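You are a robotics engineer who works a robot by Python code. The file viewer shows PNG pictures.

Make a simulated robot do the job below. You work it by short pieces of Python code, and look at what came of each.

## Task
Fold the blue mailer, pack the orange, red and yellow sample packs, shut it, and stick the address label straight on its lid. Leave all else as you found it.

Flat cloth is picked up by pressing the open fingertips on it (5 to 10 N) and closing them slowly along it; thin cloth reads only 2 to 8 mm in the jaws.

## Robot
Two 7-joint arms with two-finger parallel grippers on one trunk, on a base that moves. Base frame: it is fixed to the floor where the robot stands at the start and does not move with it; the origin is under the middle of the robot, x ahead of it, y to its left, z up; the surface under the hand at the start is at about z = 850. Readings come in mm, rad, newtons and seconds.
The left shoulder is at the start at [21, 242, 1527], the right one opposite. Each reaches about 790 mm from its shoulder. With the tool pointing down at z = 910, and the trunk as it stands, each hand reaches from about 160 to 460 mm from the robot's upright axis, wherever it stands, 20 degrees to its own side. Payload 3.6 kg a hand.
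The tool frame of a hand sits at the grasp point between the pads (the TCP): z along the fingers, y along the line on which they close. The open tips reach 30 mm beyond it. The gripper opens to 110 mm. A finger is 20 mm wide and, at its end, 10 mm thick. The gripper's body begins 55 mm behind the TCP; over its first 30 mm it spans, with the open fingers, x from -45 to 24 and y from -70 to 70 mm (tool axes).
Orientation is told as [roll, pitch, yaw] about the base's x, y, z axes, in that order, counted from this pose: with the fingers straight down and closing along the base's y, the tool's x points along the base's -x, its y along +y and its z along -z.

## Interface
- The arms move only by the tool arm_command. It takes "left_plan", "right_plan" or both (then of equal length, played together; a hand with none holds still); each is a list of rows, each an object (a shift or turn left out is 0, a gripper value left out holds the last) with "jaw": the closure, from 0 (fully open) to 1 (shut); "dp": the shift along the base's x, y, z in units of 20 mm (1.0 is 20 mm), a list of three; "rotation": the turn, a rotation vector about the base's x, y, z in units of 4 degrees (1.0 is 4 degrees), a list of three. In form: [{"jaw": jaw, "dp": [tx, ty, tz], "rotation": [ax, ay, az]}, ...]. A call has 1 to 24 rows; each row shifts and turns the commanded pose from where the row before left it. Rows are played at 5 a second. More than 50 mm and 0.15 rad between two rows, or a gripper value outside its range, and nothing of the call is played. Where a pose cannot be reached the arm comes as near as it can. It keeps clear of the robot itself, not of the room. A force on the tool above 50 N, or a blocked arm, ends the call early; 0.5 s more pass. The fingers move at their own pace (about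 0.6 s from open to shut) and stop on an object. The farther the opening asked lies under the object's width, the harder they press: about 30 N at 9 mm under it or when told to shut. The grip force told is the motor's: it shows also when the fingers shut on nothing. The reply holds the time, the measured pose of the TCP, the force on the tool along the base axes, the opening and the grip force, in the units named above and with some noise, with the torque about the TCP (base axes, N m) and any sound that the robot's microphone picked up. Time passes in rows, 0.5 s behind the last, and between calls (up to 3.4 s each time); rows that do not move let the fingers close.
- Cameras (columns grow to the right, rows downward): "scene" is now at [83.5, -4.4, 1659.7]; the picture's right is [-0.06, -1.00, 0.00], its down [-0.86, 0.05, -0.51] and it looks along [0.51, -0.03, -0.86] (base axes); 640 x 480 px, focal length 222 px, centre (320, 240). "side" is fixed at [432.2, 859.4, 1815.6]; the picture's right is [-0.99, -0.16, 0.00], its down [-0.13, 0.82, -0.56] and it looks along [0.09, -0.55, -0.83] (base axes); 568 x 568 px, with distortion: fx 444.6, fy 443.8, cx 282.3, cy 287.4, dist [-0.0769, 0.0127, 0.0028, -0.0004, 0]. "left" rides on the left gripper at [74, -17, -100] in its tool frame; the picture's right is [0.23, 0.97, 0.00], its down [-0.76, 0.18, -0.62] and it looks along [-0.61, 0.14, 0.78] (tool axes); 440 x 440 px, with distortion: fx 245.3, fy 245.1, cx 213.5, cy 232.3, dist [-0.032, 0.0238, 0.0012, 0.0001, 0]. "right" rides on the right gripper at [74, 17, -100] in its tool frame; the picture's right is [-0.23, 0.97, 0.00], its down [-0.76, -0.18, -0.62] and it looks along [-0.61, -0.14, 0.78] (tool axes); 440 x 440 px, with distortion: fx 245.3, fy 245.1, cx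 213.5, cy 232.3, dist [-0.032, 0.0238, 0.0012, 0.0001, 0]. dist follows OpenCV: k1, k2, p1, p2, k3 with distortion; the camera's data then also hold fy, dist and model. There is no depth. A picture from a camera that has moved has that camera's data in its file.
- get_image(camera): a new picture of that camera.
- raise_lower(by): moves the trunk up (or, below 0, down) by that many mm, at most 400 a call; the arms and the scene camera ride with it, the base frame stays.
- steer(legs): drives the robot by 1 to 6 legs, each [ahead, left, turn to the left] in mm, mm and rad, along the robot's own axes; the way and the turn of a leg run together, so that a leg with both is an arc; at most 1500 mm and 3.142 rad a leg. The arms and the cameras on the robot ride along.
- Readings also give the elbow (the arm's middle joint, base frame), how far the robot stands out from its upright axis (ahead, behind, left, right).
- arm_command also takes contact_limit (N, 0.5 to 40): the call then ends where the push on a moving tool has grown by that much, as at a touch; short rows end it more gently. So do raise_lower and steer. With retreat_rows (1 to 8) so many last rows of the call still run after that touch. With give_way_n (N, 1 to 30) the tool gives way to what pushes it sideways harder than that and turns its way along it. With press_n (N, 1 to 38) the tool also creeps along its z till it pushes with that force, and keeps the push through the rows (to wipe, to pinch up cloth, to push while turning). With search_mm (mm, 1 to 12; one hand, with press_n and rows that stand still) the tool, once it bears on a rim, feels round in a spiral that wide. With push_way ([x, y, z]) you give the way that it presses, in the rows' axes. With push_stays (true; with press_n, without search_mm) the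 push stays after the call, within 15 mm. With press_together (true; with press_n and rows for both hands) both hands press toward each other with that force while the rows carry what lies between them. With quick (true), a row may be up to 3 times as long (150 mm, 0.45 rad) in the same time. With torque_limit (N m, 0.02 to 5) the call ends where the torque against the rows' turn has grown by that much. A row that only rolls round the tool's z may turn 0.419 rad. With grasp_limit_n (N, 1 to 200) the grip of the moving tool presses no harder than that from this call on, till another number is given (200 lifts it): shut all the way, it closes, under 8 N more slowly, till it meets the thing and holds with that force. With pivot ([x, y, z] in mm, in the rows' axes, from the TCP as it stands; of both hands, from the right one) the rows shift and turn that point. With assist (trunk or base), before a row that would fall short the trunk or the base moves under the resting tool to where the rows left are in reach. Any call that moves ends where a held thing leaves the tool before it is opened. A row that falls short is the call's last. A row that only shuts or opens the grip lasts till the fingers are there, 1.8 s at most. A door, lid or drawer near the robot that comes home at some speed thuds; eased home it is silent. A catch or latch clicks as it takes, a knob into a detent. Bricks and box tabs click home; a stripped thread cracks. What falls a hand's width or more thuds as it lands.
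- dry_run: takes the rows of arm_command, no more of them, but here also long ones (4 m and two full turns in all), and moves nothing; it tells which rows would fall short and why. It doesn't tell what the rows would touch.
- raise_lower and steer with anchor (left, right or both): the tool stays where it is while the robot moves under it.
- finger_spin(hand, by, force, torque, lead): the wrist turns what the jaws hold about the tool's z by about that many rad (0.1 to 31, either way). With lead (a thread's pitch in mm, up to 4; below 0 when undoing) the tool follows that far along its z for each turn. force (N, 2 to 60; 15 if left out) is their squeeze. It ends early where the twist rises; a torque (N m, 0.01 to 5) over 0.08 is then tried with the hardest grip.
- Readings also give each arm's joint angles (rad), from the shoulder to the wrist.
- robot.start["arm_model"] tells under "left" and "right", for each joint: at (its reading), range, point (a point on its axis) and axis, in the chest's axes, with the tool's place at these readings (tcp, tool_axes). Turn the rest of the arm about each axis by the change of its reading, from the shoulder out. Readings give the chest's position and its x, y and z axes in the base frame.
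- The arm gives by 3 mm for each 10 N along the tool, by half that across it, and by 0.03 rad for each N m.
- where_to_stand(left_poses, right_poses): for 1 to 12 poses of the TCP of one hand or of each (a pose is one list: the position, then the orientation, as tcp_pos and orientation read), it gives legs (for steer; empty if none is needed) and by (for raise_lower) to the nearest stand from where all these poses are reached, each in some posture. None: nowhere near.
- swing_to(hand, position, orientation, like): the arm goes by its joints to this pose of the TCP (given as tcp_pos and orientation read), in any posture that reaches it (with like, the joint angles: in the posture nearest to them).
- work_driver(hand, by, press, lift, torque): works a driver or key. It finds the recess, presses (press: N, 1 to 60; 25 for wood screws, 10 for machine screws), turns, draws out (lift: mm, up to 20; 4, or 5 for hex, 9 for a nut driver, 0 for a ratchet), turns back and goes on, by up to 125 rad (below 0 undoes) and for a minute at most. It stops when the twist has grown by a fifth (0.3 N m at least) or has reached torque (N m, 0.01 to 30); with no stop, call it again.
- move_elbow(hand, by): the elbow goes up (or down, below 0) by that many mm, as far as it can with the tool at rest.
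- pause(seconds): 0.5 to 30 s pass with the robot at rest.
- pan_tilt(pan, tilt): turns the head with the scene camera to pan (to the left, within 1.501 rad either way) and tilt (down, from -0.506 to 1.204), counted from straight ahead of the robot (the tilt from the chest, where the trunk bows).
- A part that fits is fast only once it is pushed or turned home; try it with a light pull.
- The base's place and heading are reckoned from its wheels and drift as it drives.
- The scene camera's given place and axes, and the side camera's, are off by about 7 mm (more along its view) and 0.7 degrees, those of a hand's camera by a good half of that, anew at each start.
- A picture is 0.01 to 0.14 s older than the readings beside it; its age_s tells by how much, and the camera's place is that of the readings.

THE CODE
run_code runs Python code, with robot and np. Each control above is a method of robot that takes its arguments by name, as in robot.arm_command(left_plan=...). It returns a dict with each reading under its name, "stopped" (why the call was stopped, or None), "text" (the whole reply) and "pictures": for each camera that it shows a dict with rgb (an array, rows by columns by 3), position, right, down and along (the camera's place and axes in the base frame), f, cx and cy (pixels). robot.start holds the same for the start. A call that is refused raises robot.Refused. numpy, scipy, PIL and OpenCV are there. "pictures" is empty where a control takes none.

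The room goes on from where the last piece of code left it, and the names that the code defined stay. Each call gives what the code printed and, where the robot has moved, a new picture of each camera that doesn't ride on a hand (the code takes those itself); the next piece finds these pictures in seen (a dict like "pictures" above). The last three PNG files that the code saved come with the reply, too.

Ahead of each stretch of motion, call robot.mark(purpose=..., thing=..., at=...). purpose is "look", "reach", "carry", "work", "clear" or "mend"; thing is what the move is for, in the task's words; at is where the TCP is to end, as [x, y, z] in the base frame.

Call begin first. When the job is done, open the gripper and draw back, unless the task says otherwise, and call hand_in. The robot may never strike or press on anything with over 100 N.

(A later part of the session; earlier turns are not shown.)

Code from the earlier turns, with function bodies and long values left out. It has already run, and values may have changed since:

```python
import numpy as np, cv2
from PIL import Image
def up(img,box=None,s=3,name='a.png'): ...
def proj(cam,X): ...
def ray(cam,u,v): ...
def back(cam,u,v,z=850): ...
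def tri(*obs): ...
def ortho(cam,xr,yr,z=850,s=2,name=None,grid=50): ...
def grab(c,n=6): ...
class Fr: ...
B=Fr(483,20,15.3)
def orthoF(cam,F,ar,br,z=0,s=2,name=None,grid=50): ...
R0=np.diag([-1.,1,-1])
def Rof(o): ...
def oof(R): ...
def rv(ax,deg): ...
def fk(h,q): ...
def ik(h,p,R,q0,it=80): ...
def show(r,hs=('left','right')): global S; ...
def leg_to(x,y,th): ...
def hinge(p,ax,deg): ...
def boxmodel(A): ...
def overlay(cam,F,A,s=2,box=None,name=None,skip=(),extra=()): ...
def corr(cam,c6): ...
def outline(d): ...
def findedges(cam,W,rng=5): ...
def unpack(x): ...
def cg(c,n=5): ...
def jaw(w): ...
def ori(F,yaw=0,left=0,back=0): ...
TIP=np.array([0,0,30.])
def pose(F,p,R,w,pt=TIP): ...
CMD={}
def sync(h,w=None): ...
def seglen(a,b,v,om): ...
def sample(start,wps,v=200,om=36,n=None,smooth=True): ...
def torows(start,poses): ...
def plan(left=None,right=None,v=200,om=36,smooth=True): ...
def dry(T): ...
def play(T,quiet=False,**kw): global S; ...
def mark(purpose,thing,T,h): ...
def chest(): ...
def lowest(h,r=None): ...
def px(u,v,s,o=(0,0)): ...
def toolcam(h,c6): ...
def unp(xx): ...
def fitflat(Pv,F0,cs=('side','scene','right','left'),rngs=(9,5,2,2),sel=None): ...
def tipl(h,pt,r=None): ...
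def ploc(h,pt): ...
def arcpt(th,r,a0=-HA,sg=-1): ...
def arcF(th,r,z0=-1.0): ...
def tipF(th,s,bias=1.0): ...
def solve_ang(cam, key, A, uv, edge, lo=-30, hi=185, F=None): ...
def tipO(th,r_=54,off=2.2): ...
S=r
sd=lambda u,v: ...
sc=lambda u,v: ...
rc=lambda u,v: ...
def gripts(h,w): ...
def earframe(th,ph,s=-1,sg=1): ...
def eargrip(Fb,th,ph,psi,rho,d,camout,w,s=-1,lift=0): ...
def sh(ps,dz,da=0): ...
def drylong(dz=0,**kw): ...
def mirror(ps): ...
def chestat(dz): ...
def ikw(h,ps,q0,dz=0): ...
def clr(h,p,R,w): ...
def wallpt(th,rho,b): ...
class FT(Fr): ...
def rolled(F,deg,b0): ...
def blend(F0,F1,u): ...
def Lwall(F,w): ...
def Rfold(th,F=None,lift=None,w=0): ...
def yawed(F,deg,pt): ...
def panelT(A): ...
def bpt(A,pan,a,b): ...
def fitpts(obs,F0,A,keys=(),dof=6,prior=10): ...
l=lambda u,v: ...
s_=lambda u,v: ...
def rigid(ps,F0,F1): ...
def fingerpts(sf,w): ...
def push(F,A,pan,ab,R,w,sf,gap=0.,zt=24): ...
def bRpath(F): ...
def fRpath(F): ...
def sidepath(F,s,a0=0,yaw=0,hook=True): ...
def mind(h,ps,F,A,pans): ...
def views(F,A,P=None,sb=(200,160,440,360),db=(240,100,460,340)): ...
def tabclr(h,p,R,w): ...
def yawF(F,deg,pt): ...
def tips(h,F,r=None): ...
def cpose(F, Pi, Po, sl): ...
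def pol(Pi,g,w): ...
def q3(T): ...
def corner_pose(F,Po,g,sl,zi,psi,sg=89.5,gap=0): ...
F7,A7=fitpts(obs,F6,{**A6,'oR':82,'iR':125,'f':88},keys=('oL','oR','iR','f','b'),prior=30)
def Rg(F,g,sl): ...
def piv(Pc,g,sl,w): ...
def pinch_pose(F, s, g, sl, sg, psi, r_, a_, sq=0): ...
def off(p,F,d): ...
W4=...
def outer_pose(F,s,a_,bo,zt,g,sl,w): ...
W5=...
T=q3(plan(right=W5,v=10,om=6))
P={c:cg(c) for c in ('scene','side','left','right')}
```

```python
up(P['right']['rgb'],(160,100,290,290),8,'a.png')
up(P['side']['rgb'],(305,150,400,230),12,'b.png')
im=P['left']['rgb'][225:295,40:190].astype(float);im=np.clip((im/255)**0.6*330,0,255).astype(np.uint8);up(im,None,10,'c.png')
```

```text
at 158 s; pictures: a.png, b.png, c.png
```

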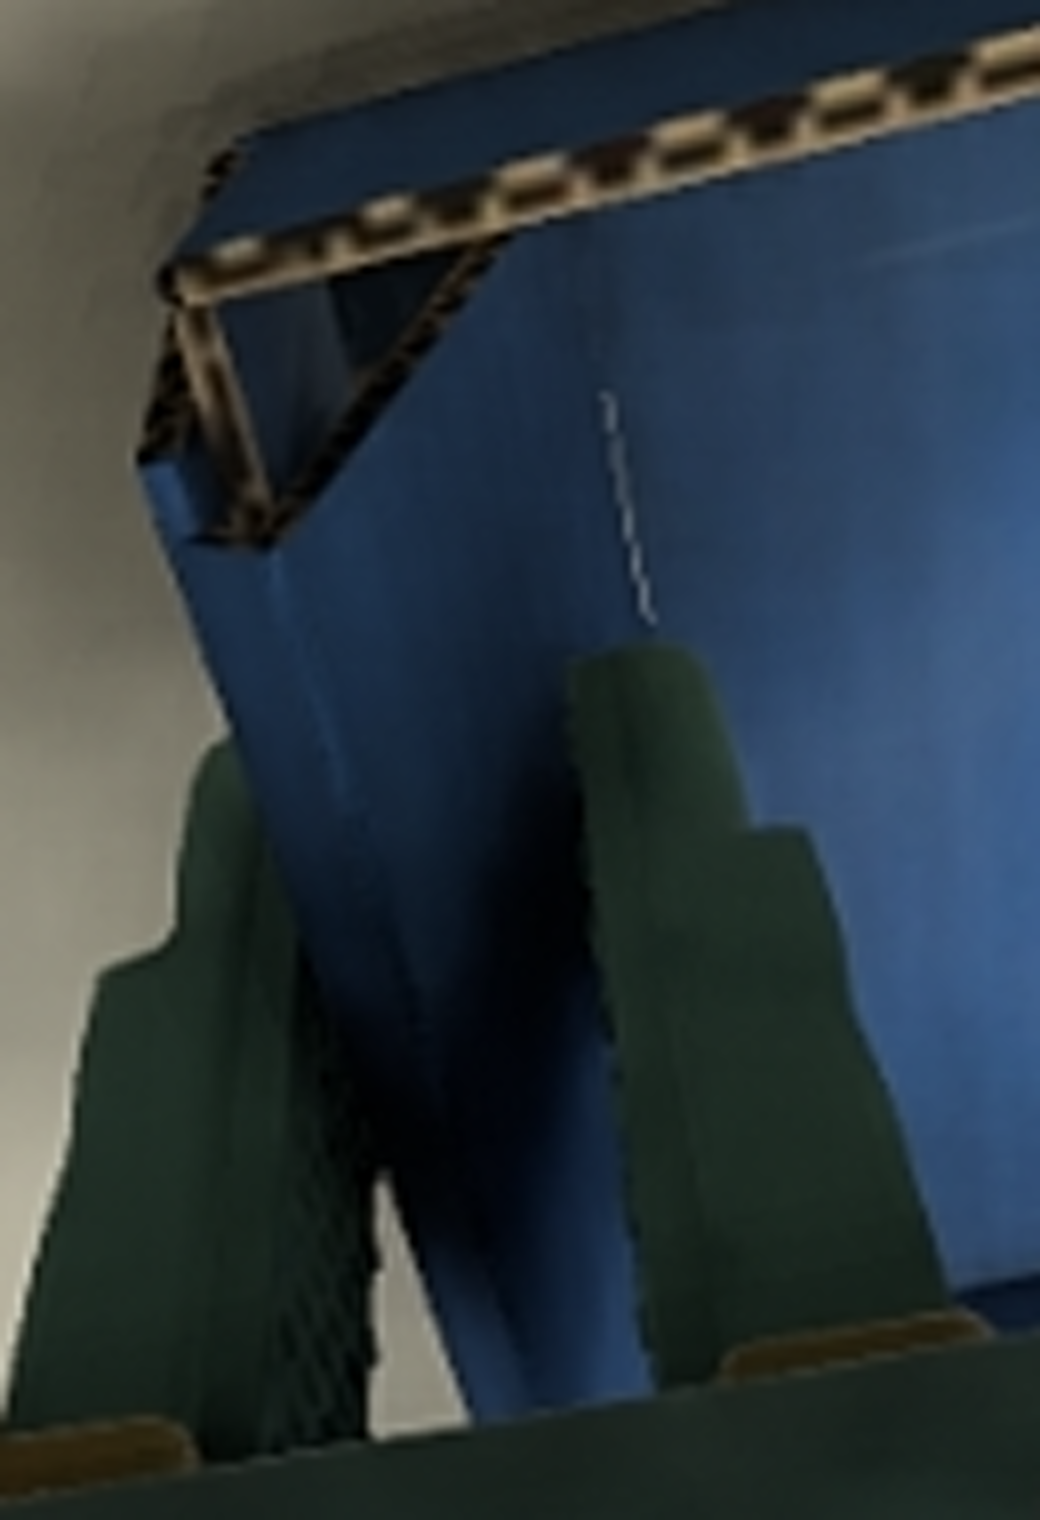

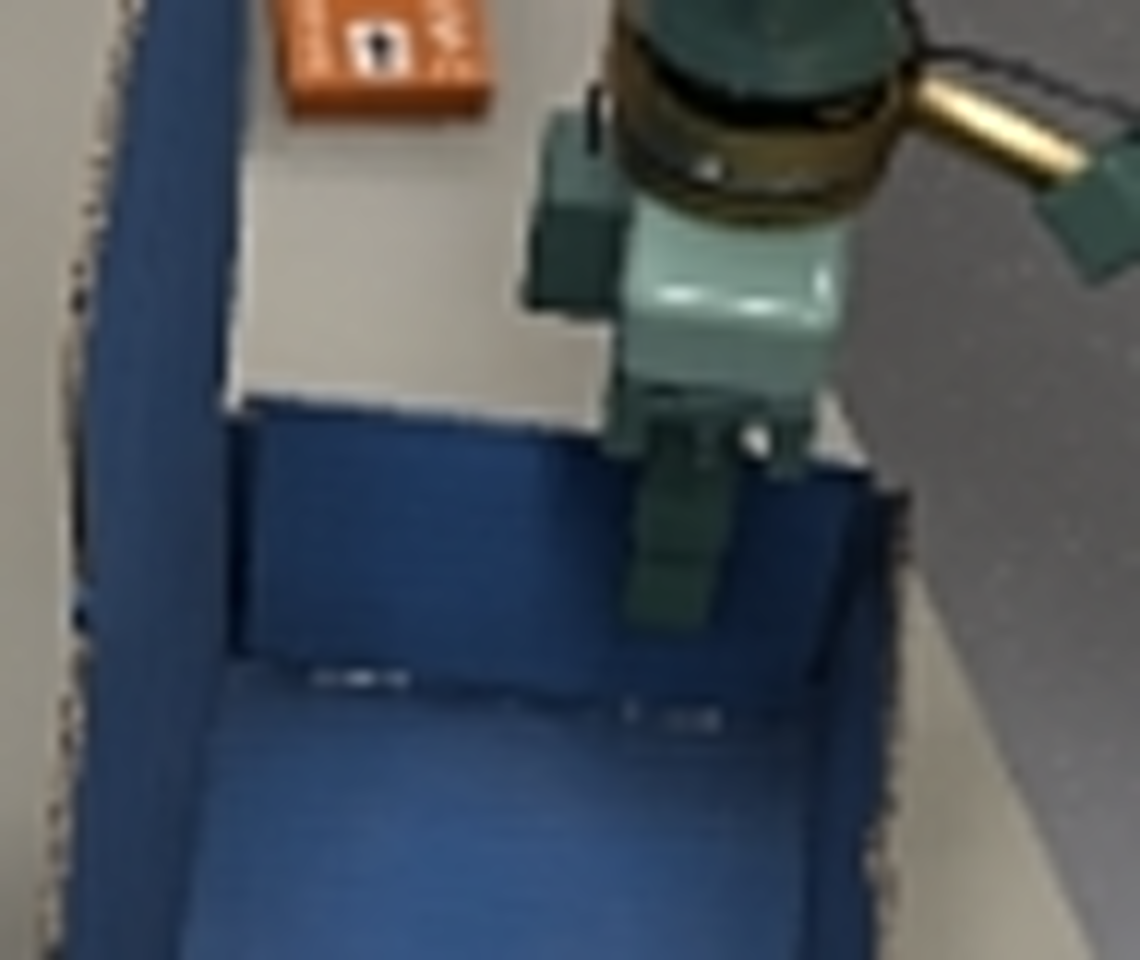

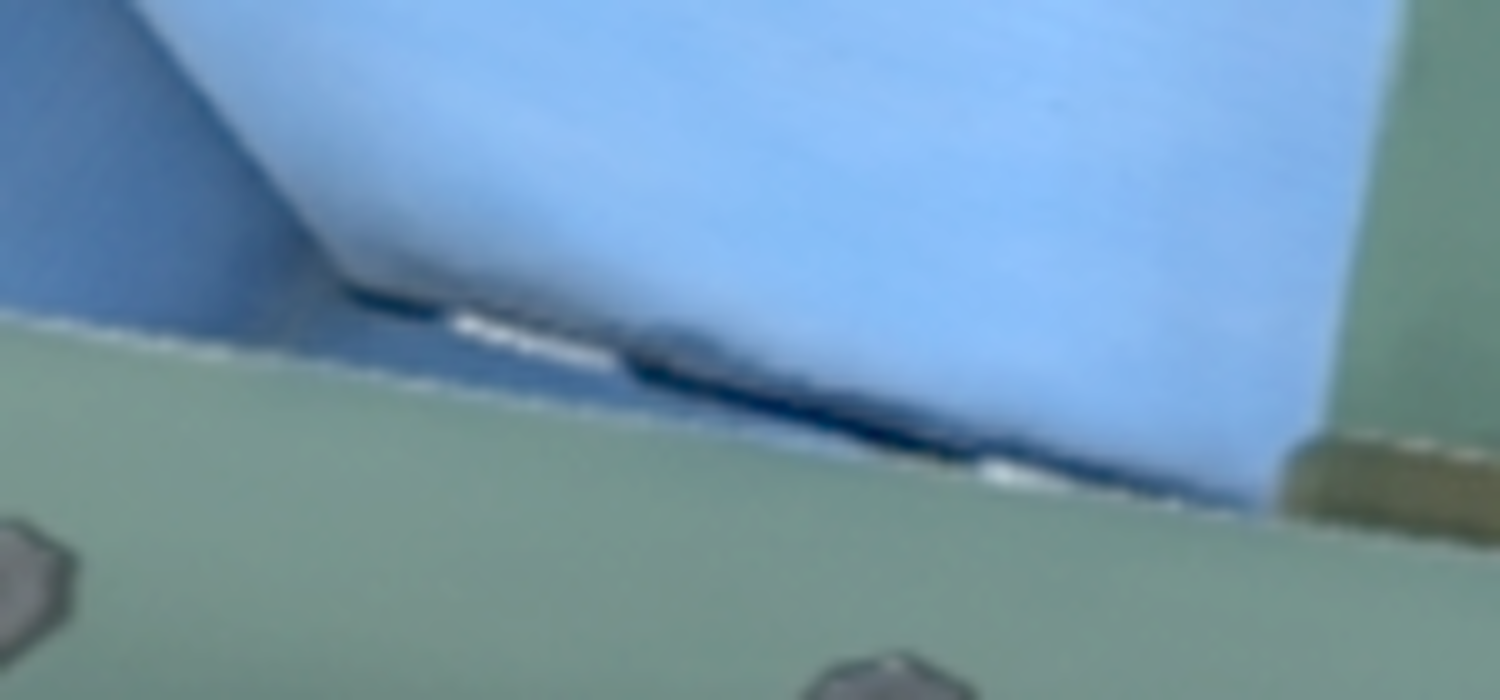

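```python
sd_=P['side'];rc_=P['right'];lc_=P['left']
Xt,e=tri((rc_,*px(628,510,8,(160,100))),(lc_,*px(535,340,10,(40,225))),(sd_,*px(675,718,12,(305,150))));print('front tab',np.round(F7.l(Xt),1),e,np.round(B.l(Xt),1))
Xt,e=tri((lc_,*px(1045,478,10,(40,225))),(sd_,*px(362,678,12,(305,150))));print('back tab',np.round(F7.l(Xt),1),e)
def onplane(cam,uv,F,ax,val):
    o=F.l(cam['position']);d=ray(cam,*uv)@F.R;t=(val-o[ax])/d[ax];return np.round(o+t*d,1)
for n,uv,a_ in (('outer top outside',(138,462),-74.5),('spine start',(187,540),-70.5),('spine end',(272,548),-70.5),('inner edge',(512,236),-68.5),('outer bottom',(238,140),-74.5)):
    print(n,onplane(rc_,px(*uv,8,(160,100)),F7,0,a_+0.5))
print('front wall top corner',onplane(rc_,px(180,285,8,(160,100)),F7,2,71.4))
print('tab on a=-39',onplane(rc_,px(628,510,8,(160,100)),F7,0,-38.5))
print('floor line in left cam: floor front right corner',onplane(lc_,px(345,285,10,(40,225)),F7,0,-73.4))
```

```text
front tab [-36.8 -91.5   9.6] [array([ 0.4, -0.9]), array([0.5, 0.1]), array([ 0.1, -0.1])] [-153.5  -67.6    7.4]
back tab [ 39.  -90.4   9.3] [array([0.9, 0.3]), array([0.5, 0.1])]
outer top outside [ -74.  -116.7   79.2]
spine start [ -70.  -115.2   80.6]
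spine end [ -70.  -110.5   84.2]
inner edge [-68.  -96.7  33.7]
outer bottom [ -74.  -116.3   11.6]
front wall top corner [ -79.8 -113.4   71.4]
tab on a=-39 [-38.5 -92.   14.9]
floor line in left cam: floor front right corner [ -73.4 -120.8    3.7]
at 158 s; pictures: none, as the robot has not moved
```

```python
Rm=Rof(S['right_orientation']);pm=np.array(S['right_tcp_pos']);w=S['right_opening']
pads=[np.array([[x,s*w/2,z] for x,z in((-10,30),(10,30),(10,-50),(-10,-50))])@Rm.T+pm for s in(1,-1)]
F8=FT(F7.w([2.5,0,0]),F7.R)
ims=[overlay(rc_,F8,{**A7,'oR':90,'iR':ps,'f':86},s=7,box=(160,100,290,290),extra=pads,skip=('lid','b','dR','bR','floor','slotR1','slotR-1')) for ps in (156,165)]
Image.fromarray(np.hstack(ims)).save('a.png')
print(np.round(F7.l(rc_['position']),1))
rb=grab('right',10)['rgb'][100:290,160:290].astype(float);up(np.clip((rb/255)**0.55*380,0,255).astype(np.uint8),None,8,'b.png')
r=robot.get_image(camera='right');print({k:r[k] for k in r if k.startswith('right_')})
```

```text
[-106.6  -94.8  175.6]
{}
at 158 s; pictures: a.png, b.png
```

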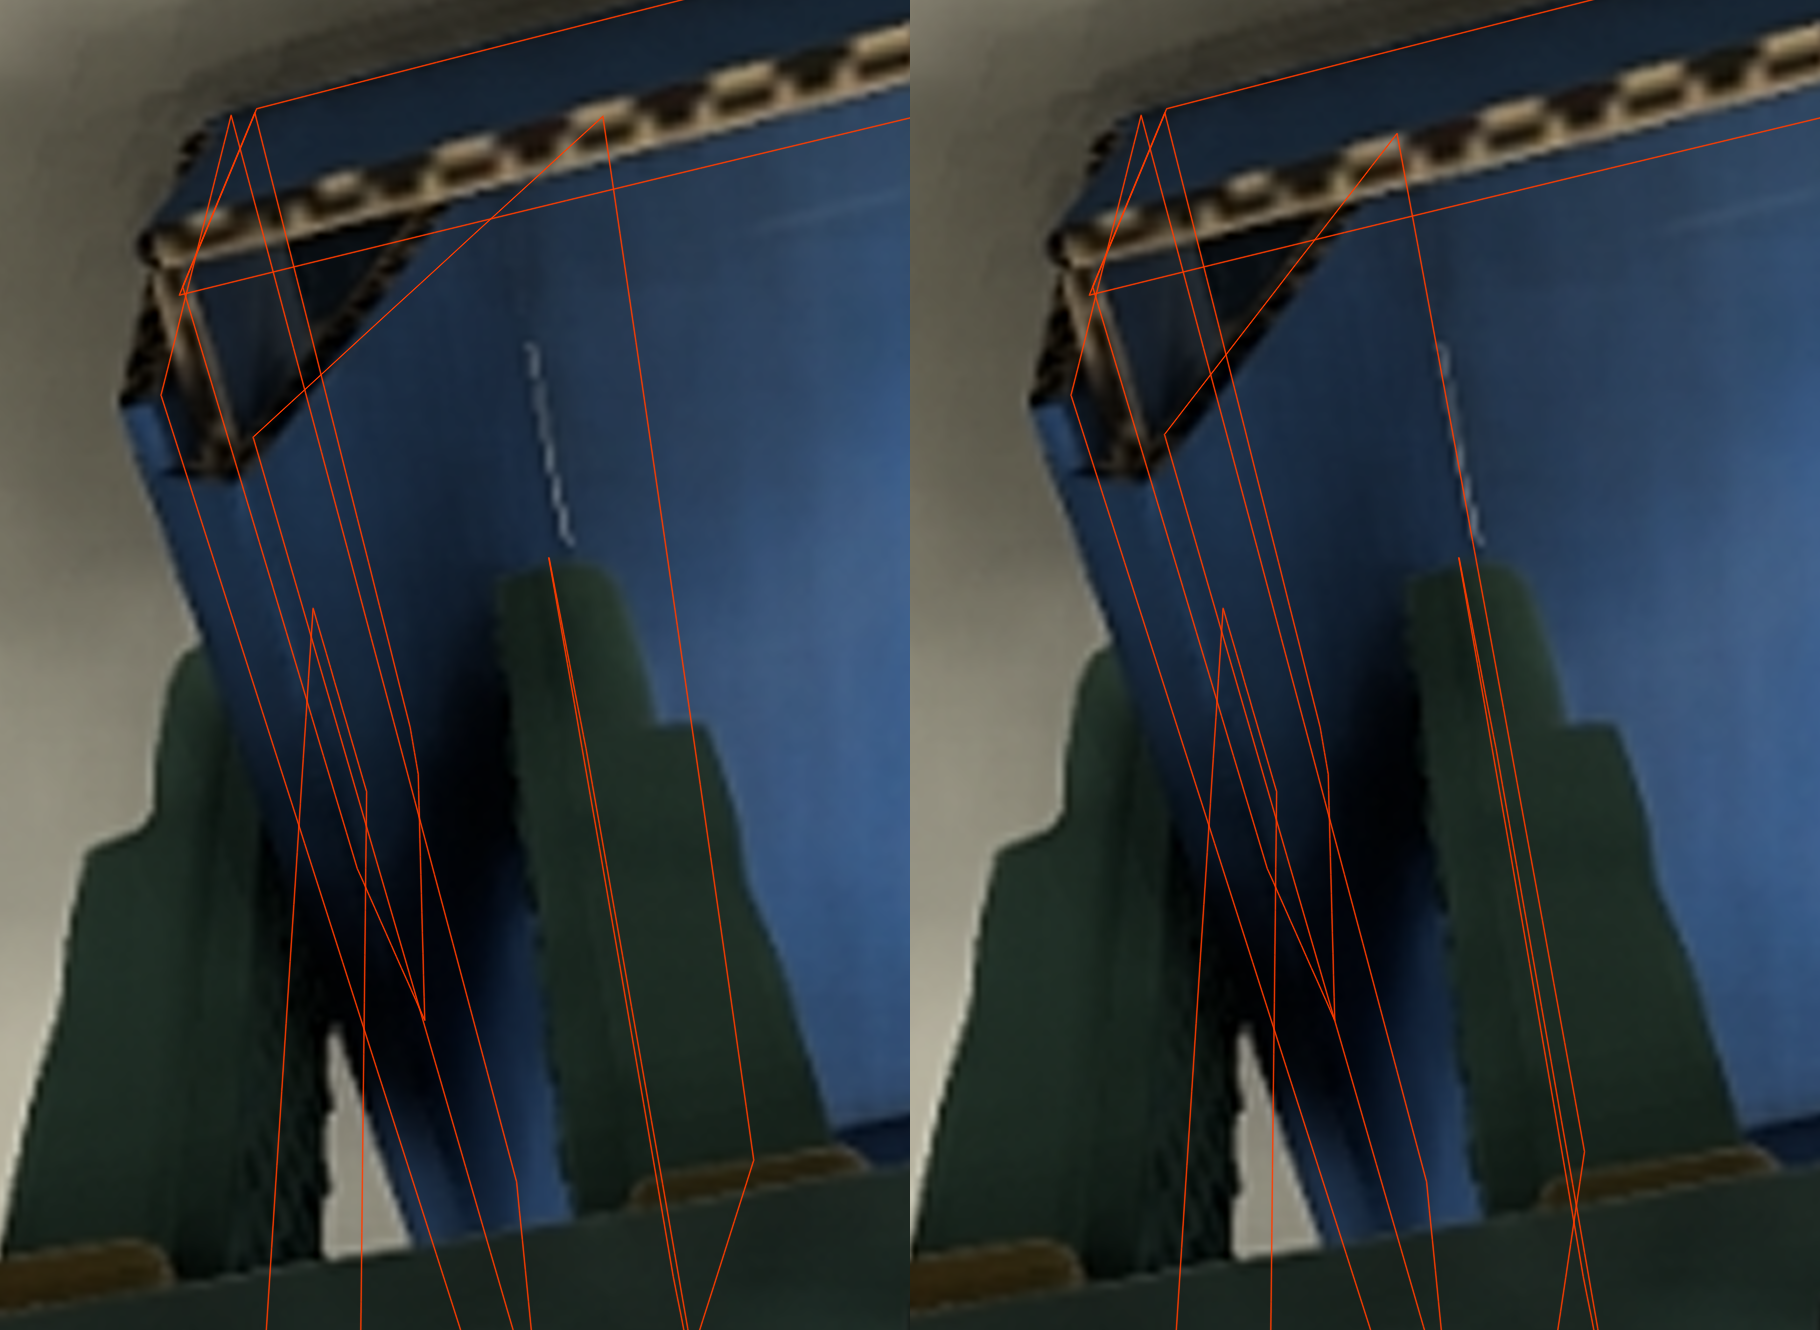

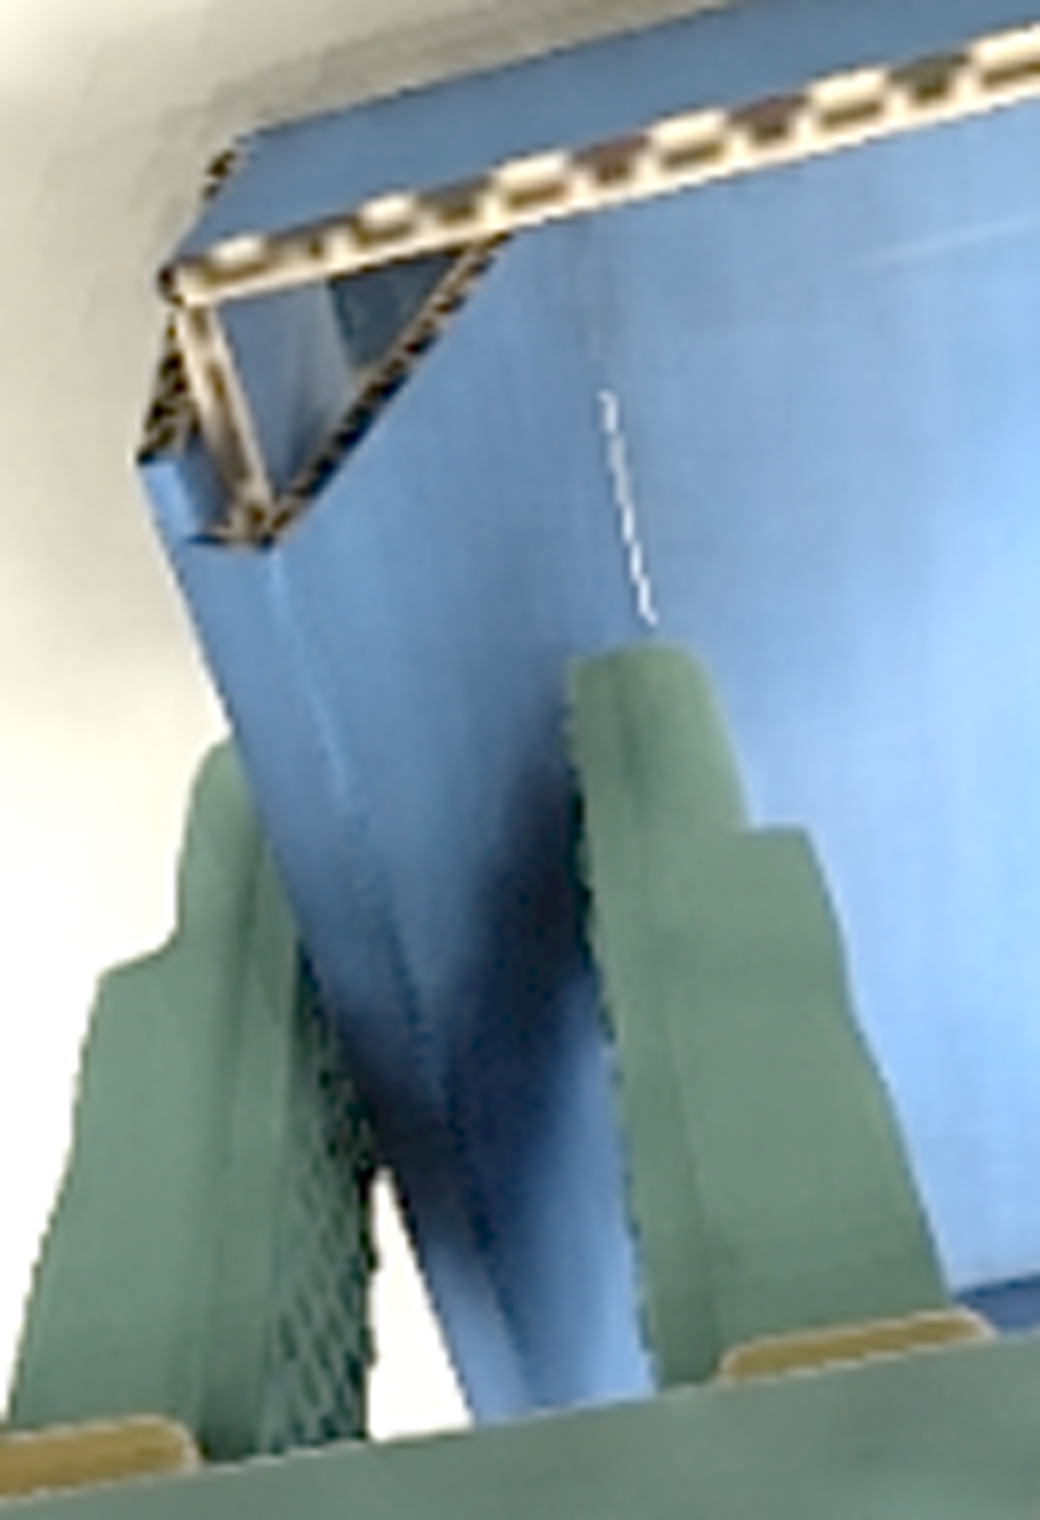

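```python
pc_,Rc_,_=CMD['right'];tm=F7.l(pc_+Rc_@TIP);print(np.round(tm,1))
W6=[pose(F7,tm+[0,0,1.5],Rg(F7,0,5),8),pose(F7,tm+[0,-0.7,1.8],Rg(F7,0,10),2)]
T=plan(right=W6,v=20,om=10);T['right']=[(p,R,8 if i<3 else 2) for i,(p,R,w) in enumerate(T['right'])]
print(len(T['right']))
mark('work','blue mailer: press the right inner wall out against the ears',T,'right')
r=play(T,contact_limit=15)
P={c:cg(c) for c in ('scene','side','left','right')}
print(tips('right',F7))
up(P['right']['rgb'],(140,80,300,290),7,'a.png')
up(P['side']['rgb'],(305,150,400,230),12,'b.png')
```

```text
[ -27.  -109.4   38.1]
6
t 159.8 stopped None
left B [ 26.4 159.7  36.1] rpy [ -6.  -27.  -98.7] F [1.9 1.8 2.4] M [ 0.06 -0.04  0.04] open 2.6 11.6 elb [-221.  286.  266.] q [ 0.69  0.16 -0.42  0.87  1.44 -1.87 -0.98]
right B [-150.8  -92.1   66.5] rpy [  9.3  -0.3 -15.9] F [-0.4  1.3  3.7] M [-1.02  0.29  0.18] open 13.3 30.3 elb [-377. -304.  199.] q [ 0.14  0.28 -0.64  1.98  1.13 -2.15  1.77]
  > right joints allow a turn about the tool's z of: [1.396, -5.061]
  > stops so far: 2, the hardest at 51 N
  right meas-cmd [ 0.4  2.3 -0.2] [-1.7  0.4  0.3]
{'+tip': [-27.3, -102.2, 40.4], '-tip': [-27.2, -115.3, 38.5], '+mid': [-27.3, -106.4, 70.1], '-mid': [-27.2, -119.6, 68.2]}
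at 160 s; pictures: scene, side, a.png, b.png
```

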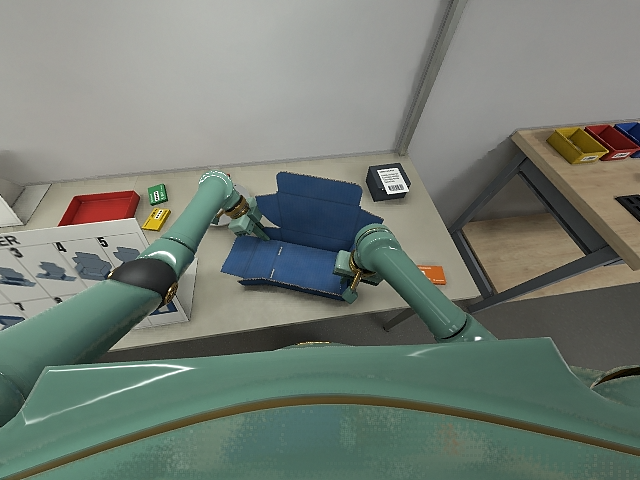

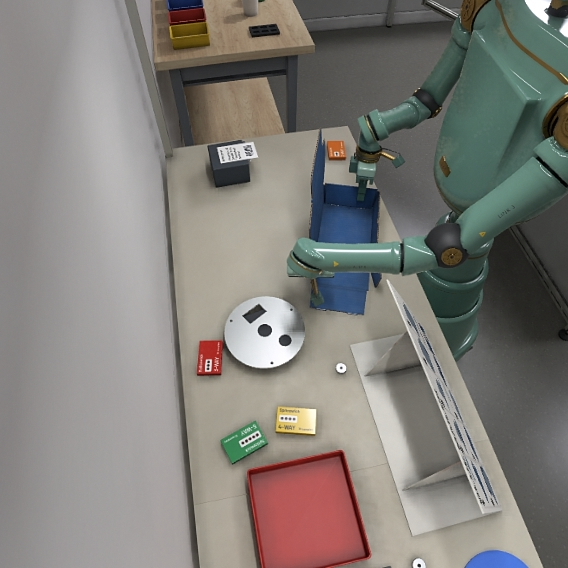

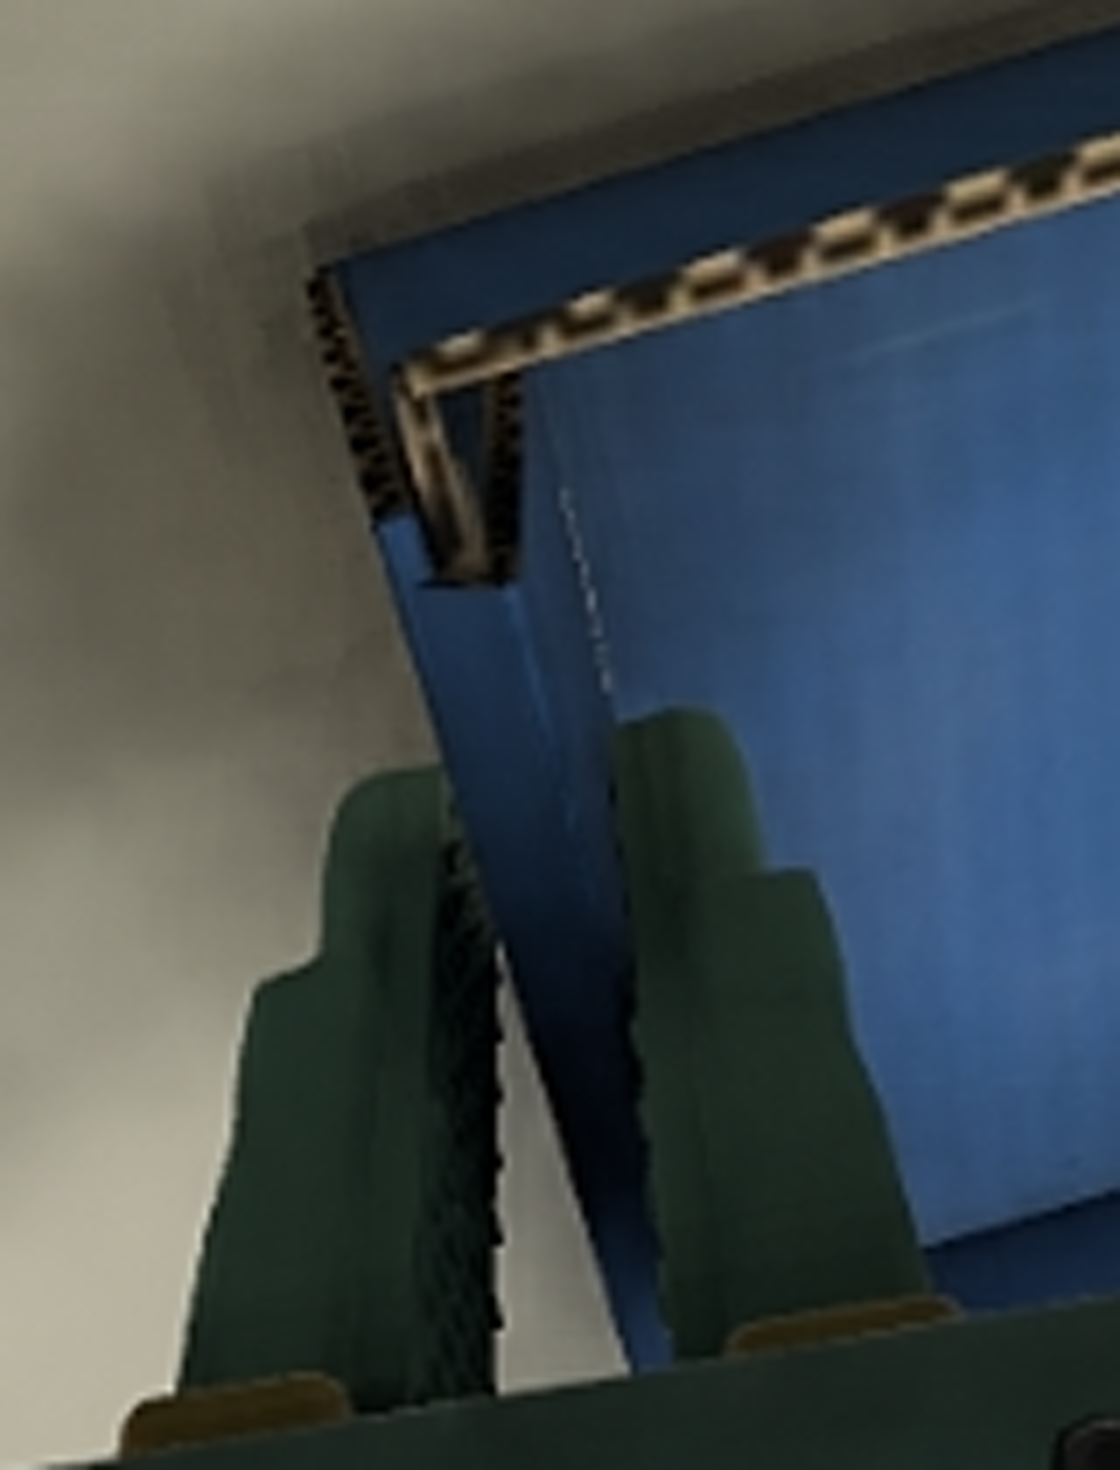

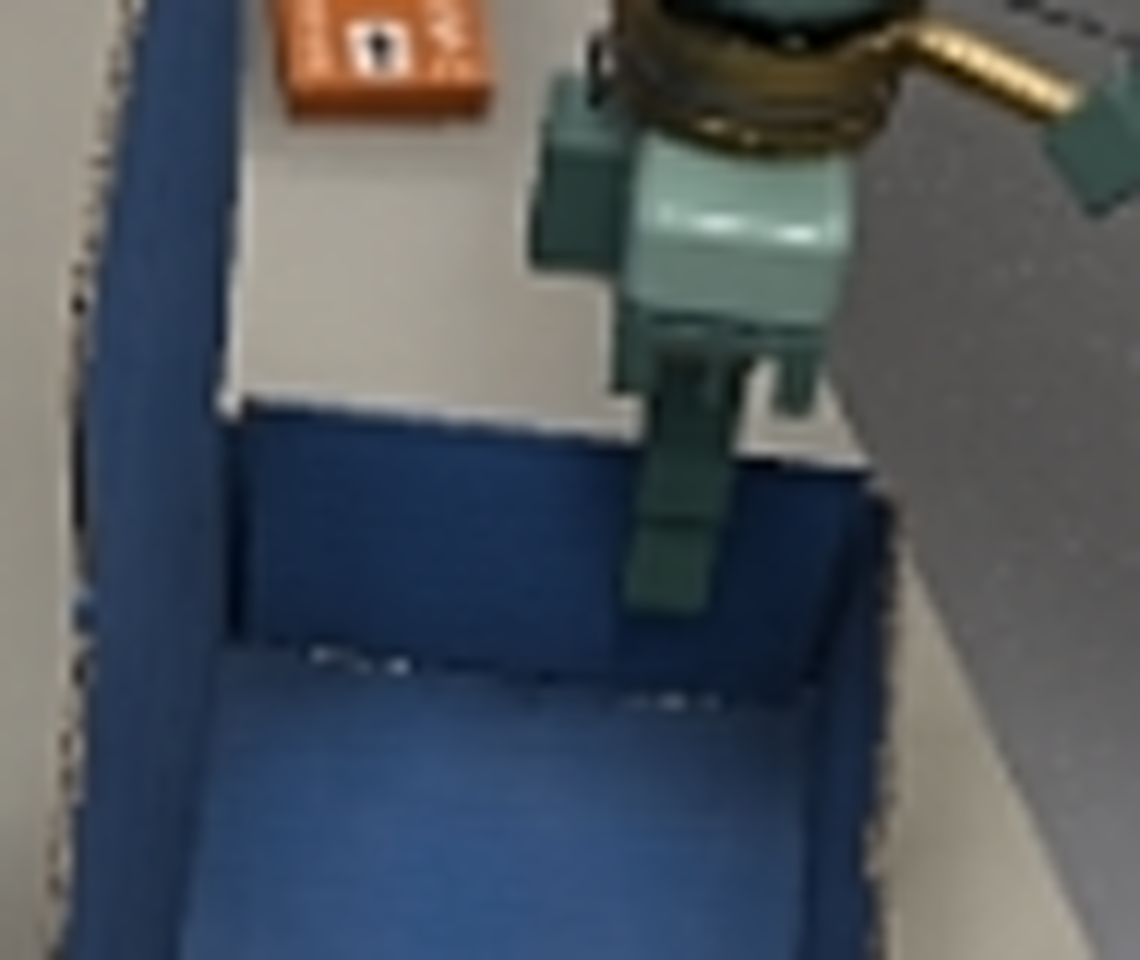

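```python
pc_,Rc_,_=CMD['right'];tm=F7.l(pc_+Rc_@TIP);print(np.round(tm,1))
W7=[pose(F7,tm+[0,-1.2,0.3],Rg(F7,0,4),0),pose(F7,tm+[0,-2,0.3],Rg(F7,0,0),0)]
T=plan(right=W7,v=20,om=8);T['right']=[(p,R,0) for i,(p,R,w) in enumerate(T['right'])]
r=play(T,contact_limit=15)
P={c:cg(c) for c in ('scene','side','left','right')}
print(tips('right',F7))
up(P['right']['rgb'],(140,80,300,290),7,'a.png')
up(P['side']['rgb'],(305,150,400,230),12,'b.png')
```

```text
[ -27.  -110.1   39.9]
t 161.8 stopped None
left B [ 25.6 158.6  35.5] rpy [ -6.  -27.1 -98.7] F [1.7 1.6 2.1] M [ 0.06 -0.05  0.02] open 2.6 11.6 elb [-221.  286.  266.] q [ 0.69  0.16 -0.42  0.87  1.44 -1.87 -0.99]
right B [-150.   -90.    67.7] rpy [  0.5  -0.3 -15.8] F [-2.  -1.9  1.4] M [-0.5  -0.08  0.18] open 8.2 29.9 elb [-363. -283.  195.] q [ 0.18  0.21 -0.69  1.92  1.17 -2.4   1.94]
  > right joints allow a turn about the tool's z of: [1.047, -5.236]
  > stops so far: 2, the hardest at 51 N
  right meas-cmd [0.4 1.2 0.1] [-0.6  0.1  0.4]
{'+tip': [-27.0, -107.0, 40.2], '-tip': [-26.9, -115.2, 40.3], '+mid': [-27.0, -106.7, 70.2], '-mid': [-27.0, -114.9, 70.3]}
at 162 s; pictures: scene, side, a.png, b.png
```

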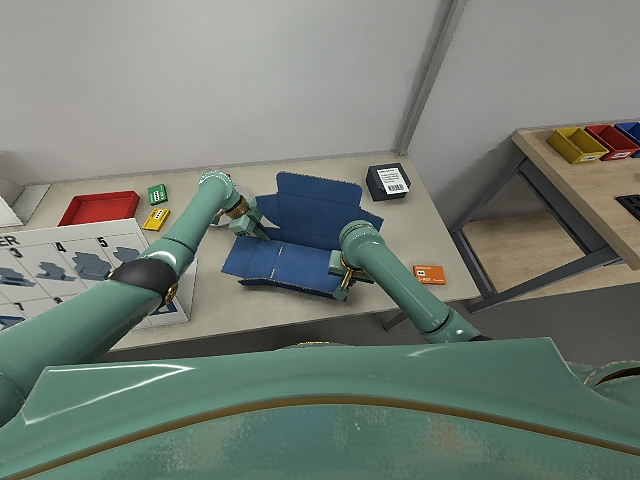

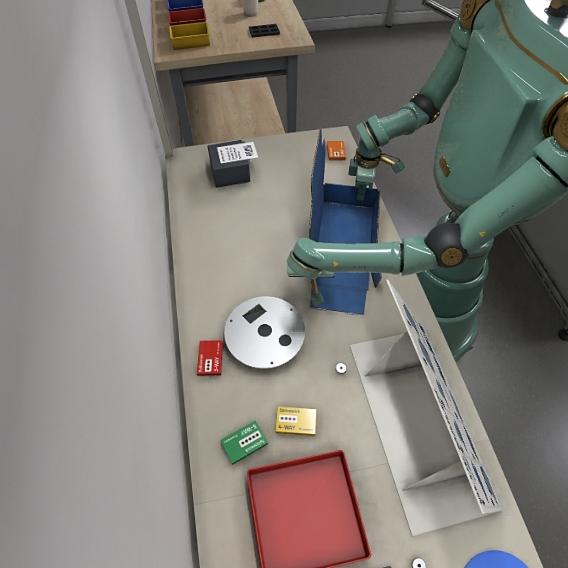

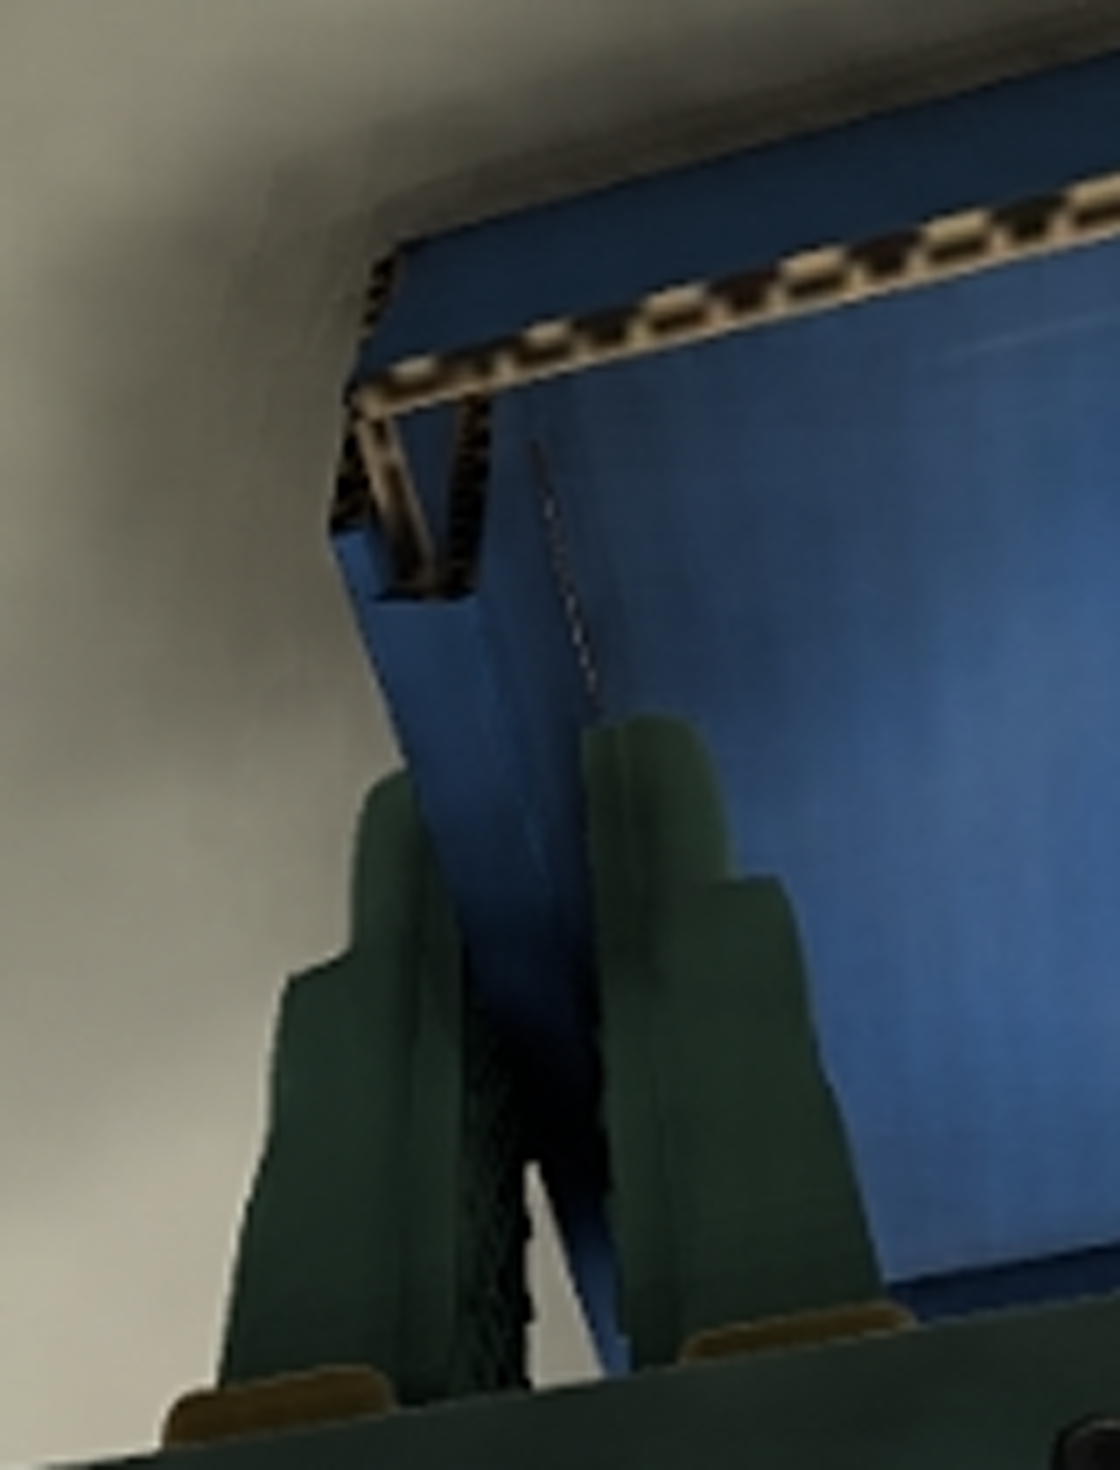

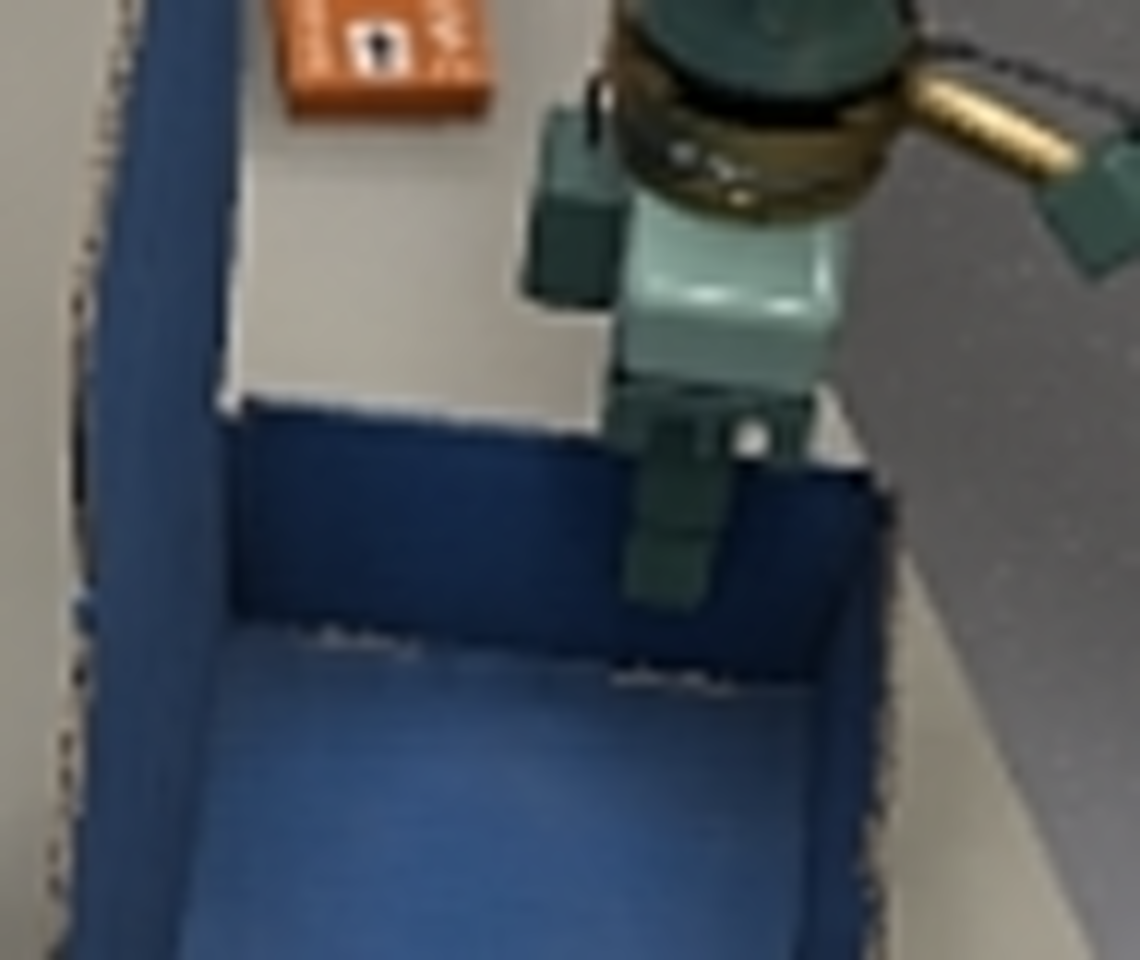

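```python
print(r['text'][-400:])
im=grab('left',12)['rgb'][225:295,40:190].astype(float);im=np.clip((im/255)**0.6*300,0,255).astype(np.uint8);up(im,None,10,'c.png')
im=grab('side',12)['rgb'][178:214,318:386].astype(float);im=np.clip((im/255)**0.6*330,0,255).astype(np.uint8);up(im,None,20,'b.png')
```

```text
, 1045.0]
right joints allow a turn about the tool's z of: [1.047, -5.236]
trunk travel left (down, up): [-461.0, 302.0]
robot x, y, heading: [33.0, -96.6, 0.266]
stands out: [584.0, 294.0, 347.0, 354.0]
chest position: [48.9, -90.7, 1346.2]
chest axes: [[0.9637, 0.2637, -0.0424], [-0.2639, 0.9646, 0.0], [0.0409, 0.0112, 0.9991]]
head pan, tilt: [-0.059, 1.038]
stops so far: 2, the hardest at 51 N
at 162 s; pictures: c.png, b.png
```

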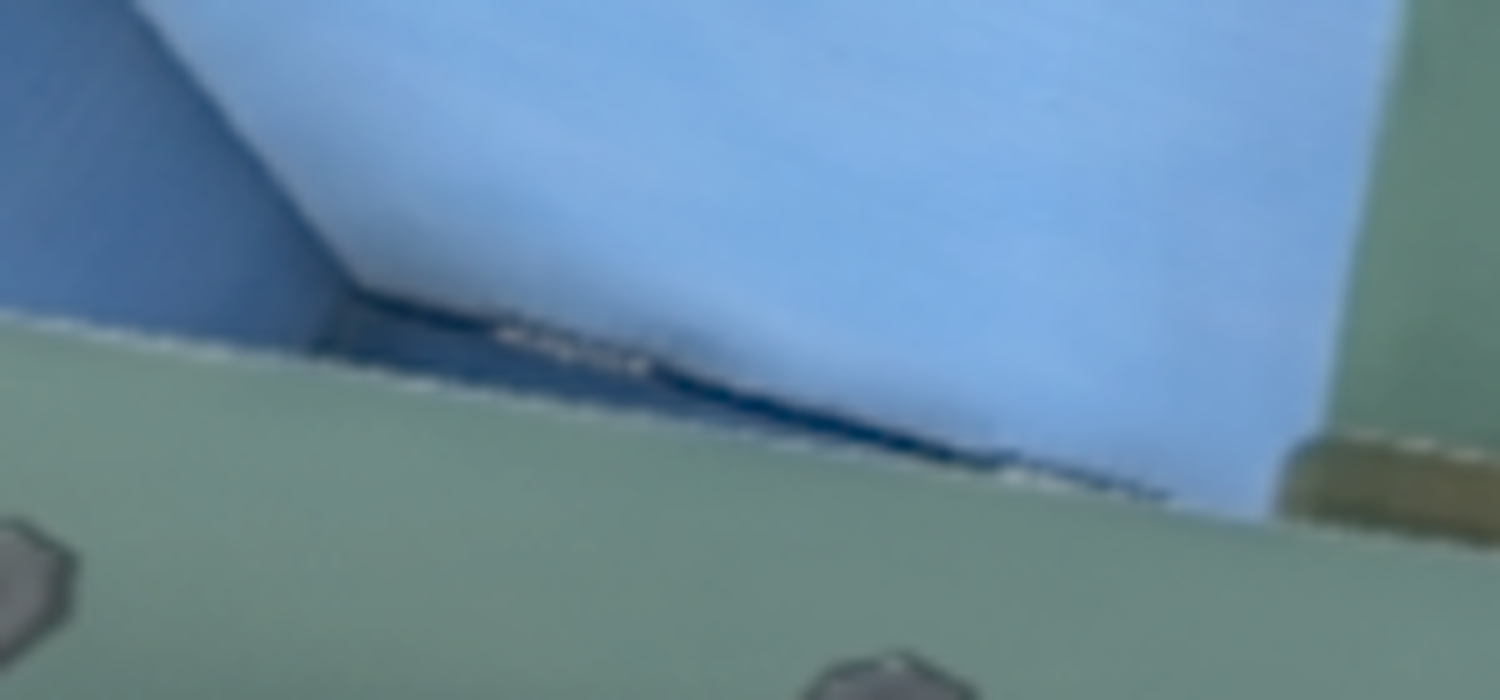

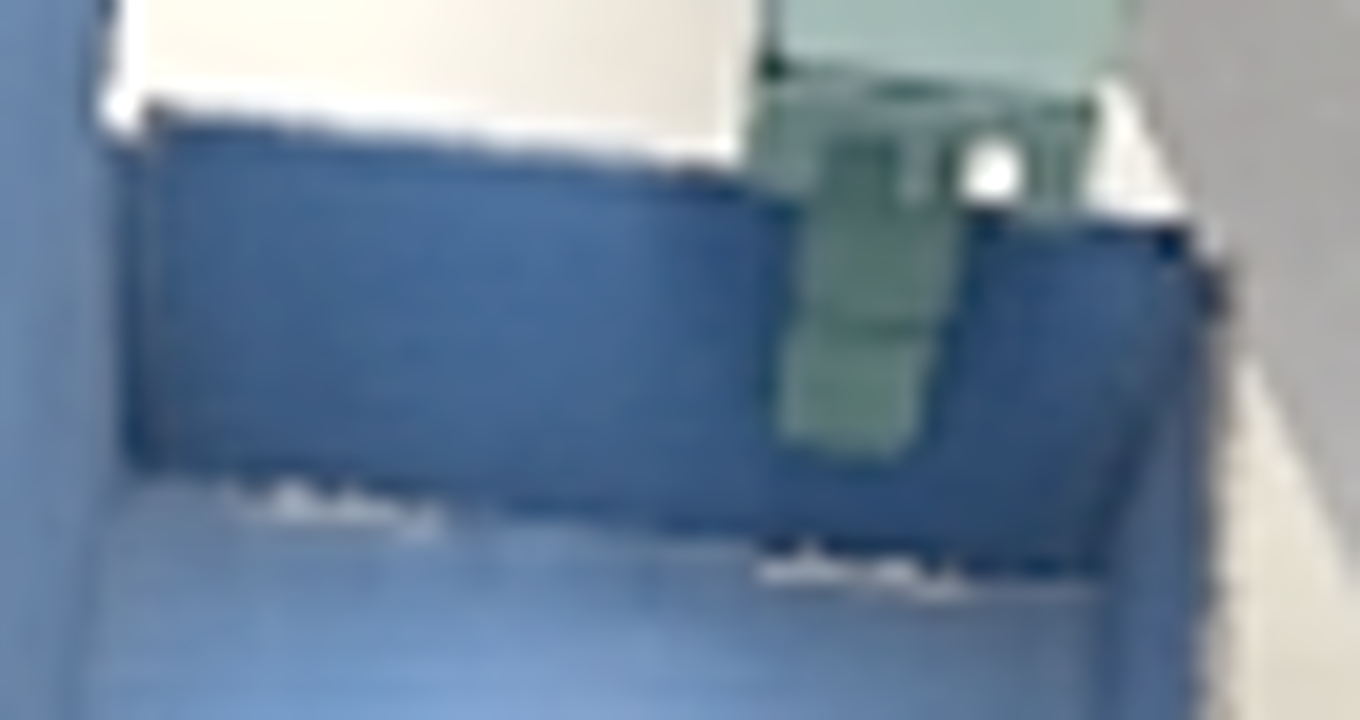

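```python
p0=CMD['right']
T={'right':[off(p0,F7,[0,0,-d]) for d in (2,4,6,8,10,12,13)]}
mark('work','blue mailer: press the right wall down till its tabs click',T,'right')
r=play(T,contact_limit=36,grasp_limit_n=16)
print(tips('right',F7))
P={c:cg(c) for c in ('scene','side','left','right')}
up(P['right']['rgb'],(140,80,300,290),7,'a.png')
im=grab('left',12)['rgb'][225:295,40:190].astype(float);im=np.clip((im/255)**0.6*300,0,255).astype(np.uint8);up(im,None,10,'c.png')
im=grab('side',12)['rgb'][178:214,318:386].astype(float);im=np.clip((im/255)**0.6*330,0,255).astype(np.uint8);up(im,None,20,'b.png')
```

```text
t 163.4 stopped None
left B [ 25.8 160.2  34.6] rpy [ -5.8 -27.  -98.5] F [2.6 2.7 1.1] M [ 0.01 -0.09  0.14] open 2.6 12.4 elb [-221.  286.  266.] q [ 0.69  0.16 -0.42  0.87  1.44 -1.86 -0.99]
right B [-149.4  -89.8   62.4] rpy [  0.6  -0.5 -15.5] F [-4.7 -4.5 22.2] M [-0.4   0.13  0.11] open 9.0 17.2 elb [-364. -280.  195.] q [ 0.19  0.21 -0.69  1.9   1.15 -2.36  1.92]
  > right joints allow a turn about the tool's z of: [1.222, -5.236]
  > stops so far: 2, the hardest at 51 N
  right meas-cmd [0.8 1.3 7.8] [-0.6 -0.1  0.6]
{'+tip': [-26.4, -106.3, 34.9], '-tip': [-26.3, -115.3, 35.0], '+mid': [-26.6, -106.0, 64.9], '-mid': [-26.5, -115.0, 65.0]}
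at 163 s; pictures: scene, side, a.png, c.png, b.png
```

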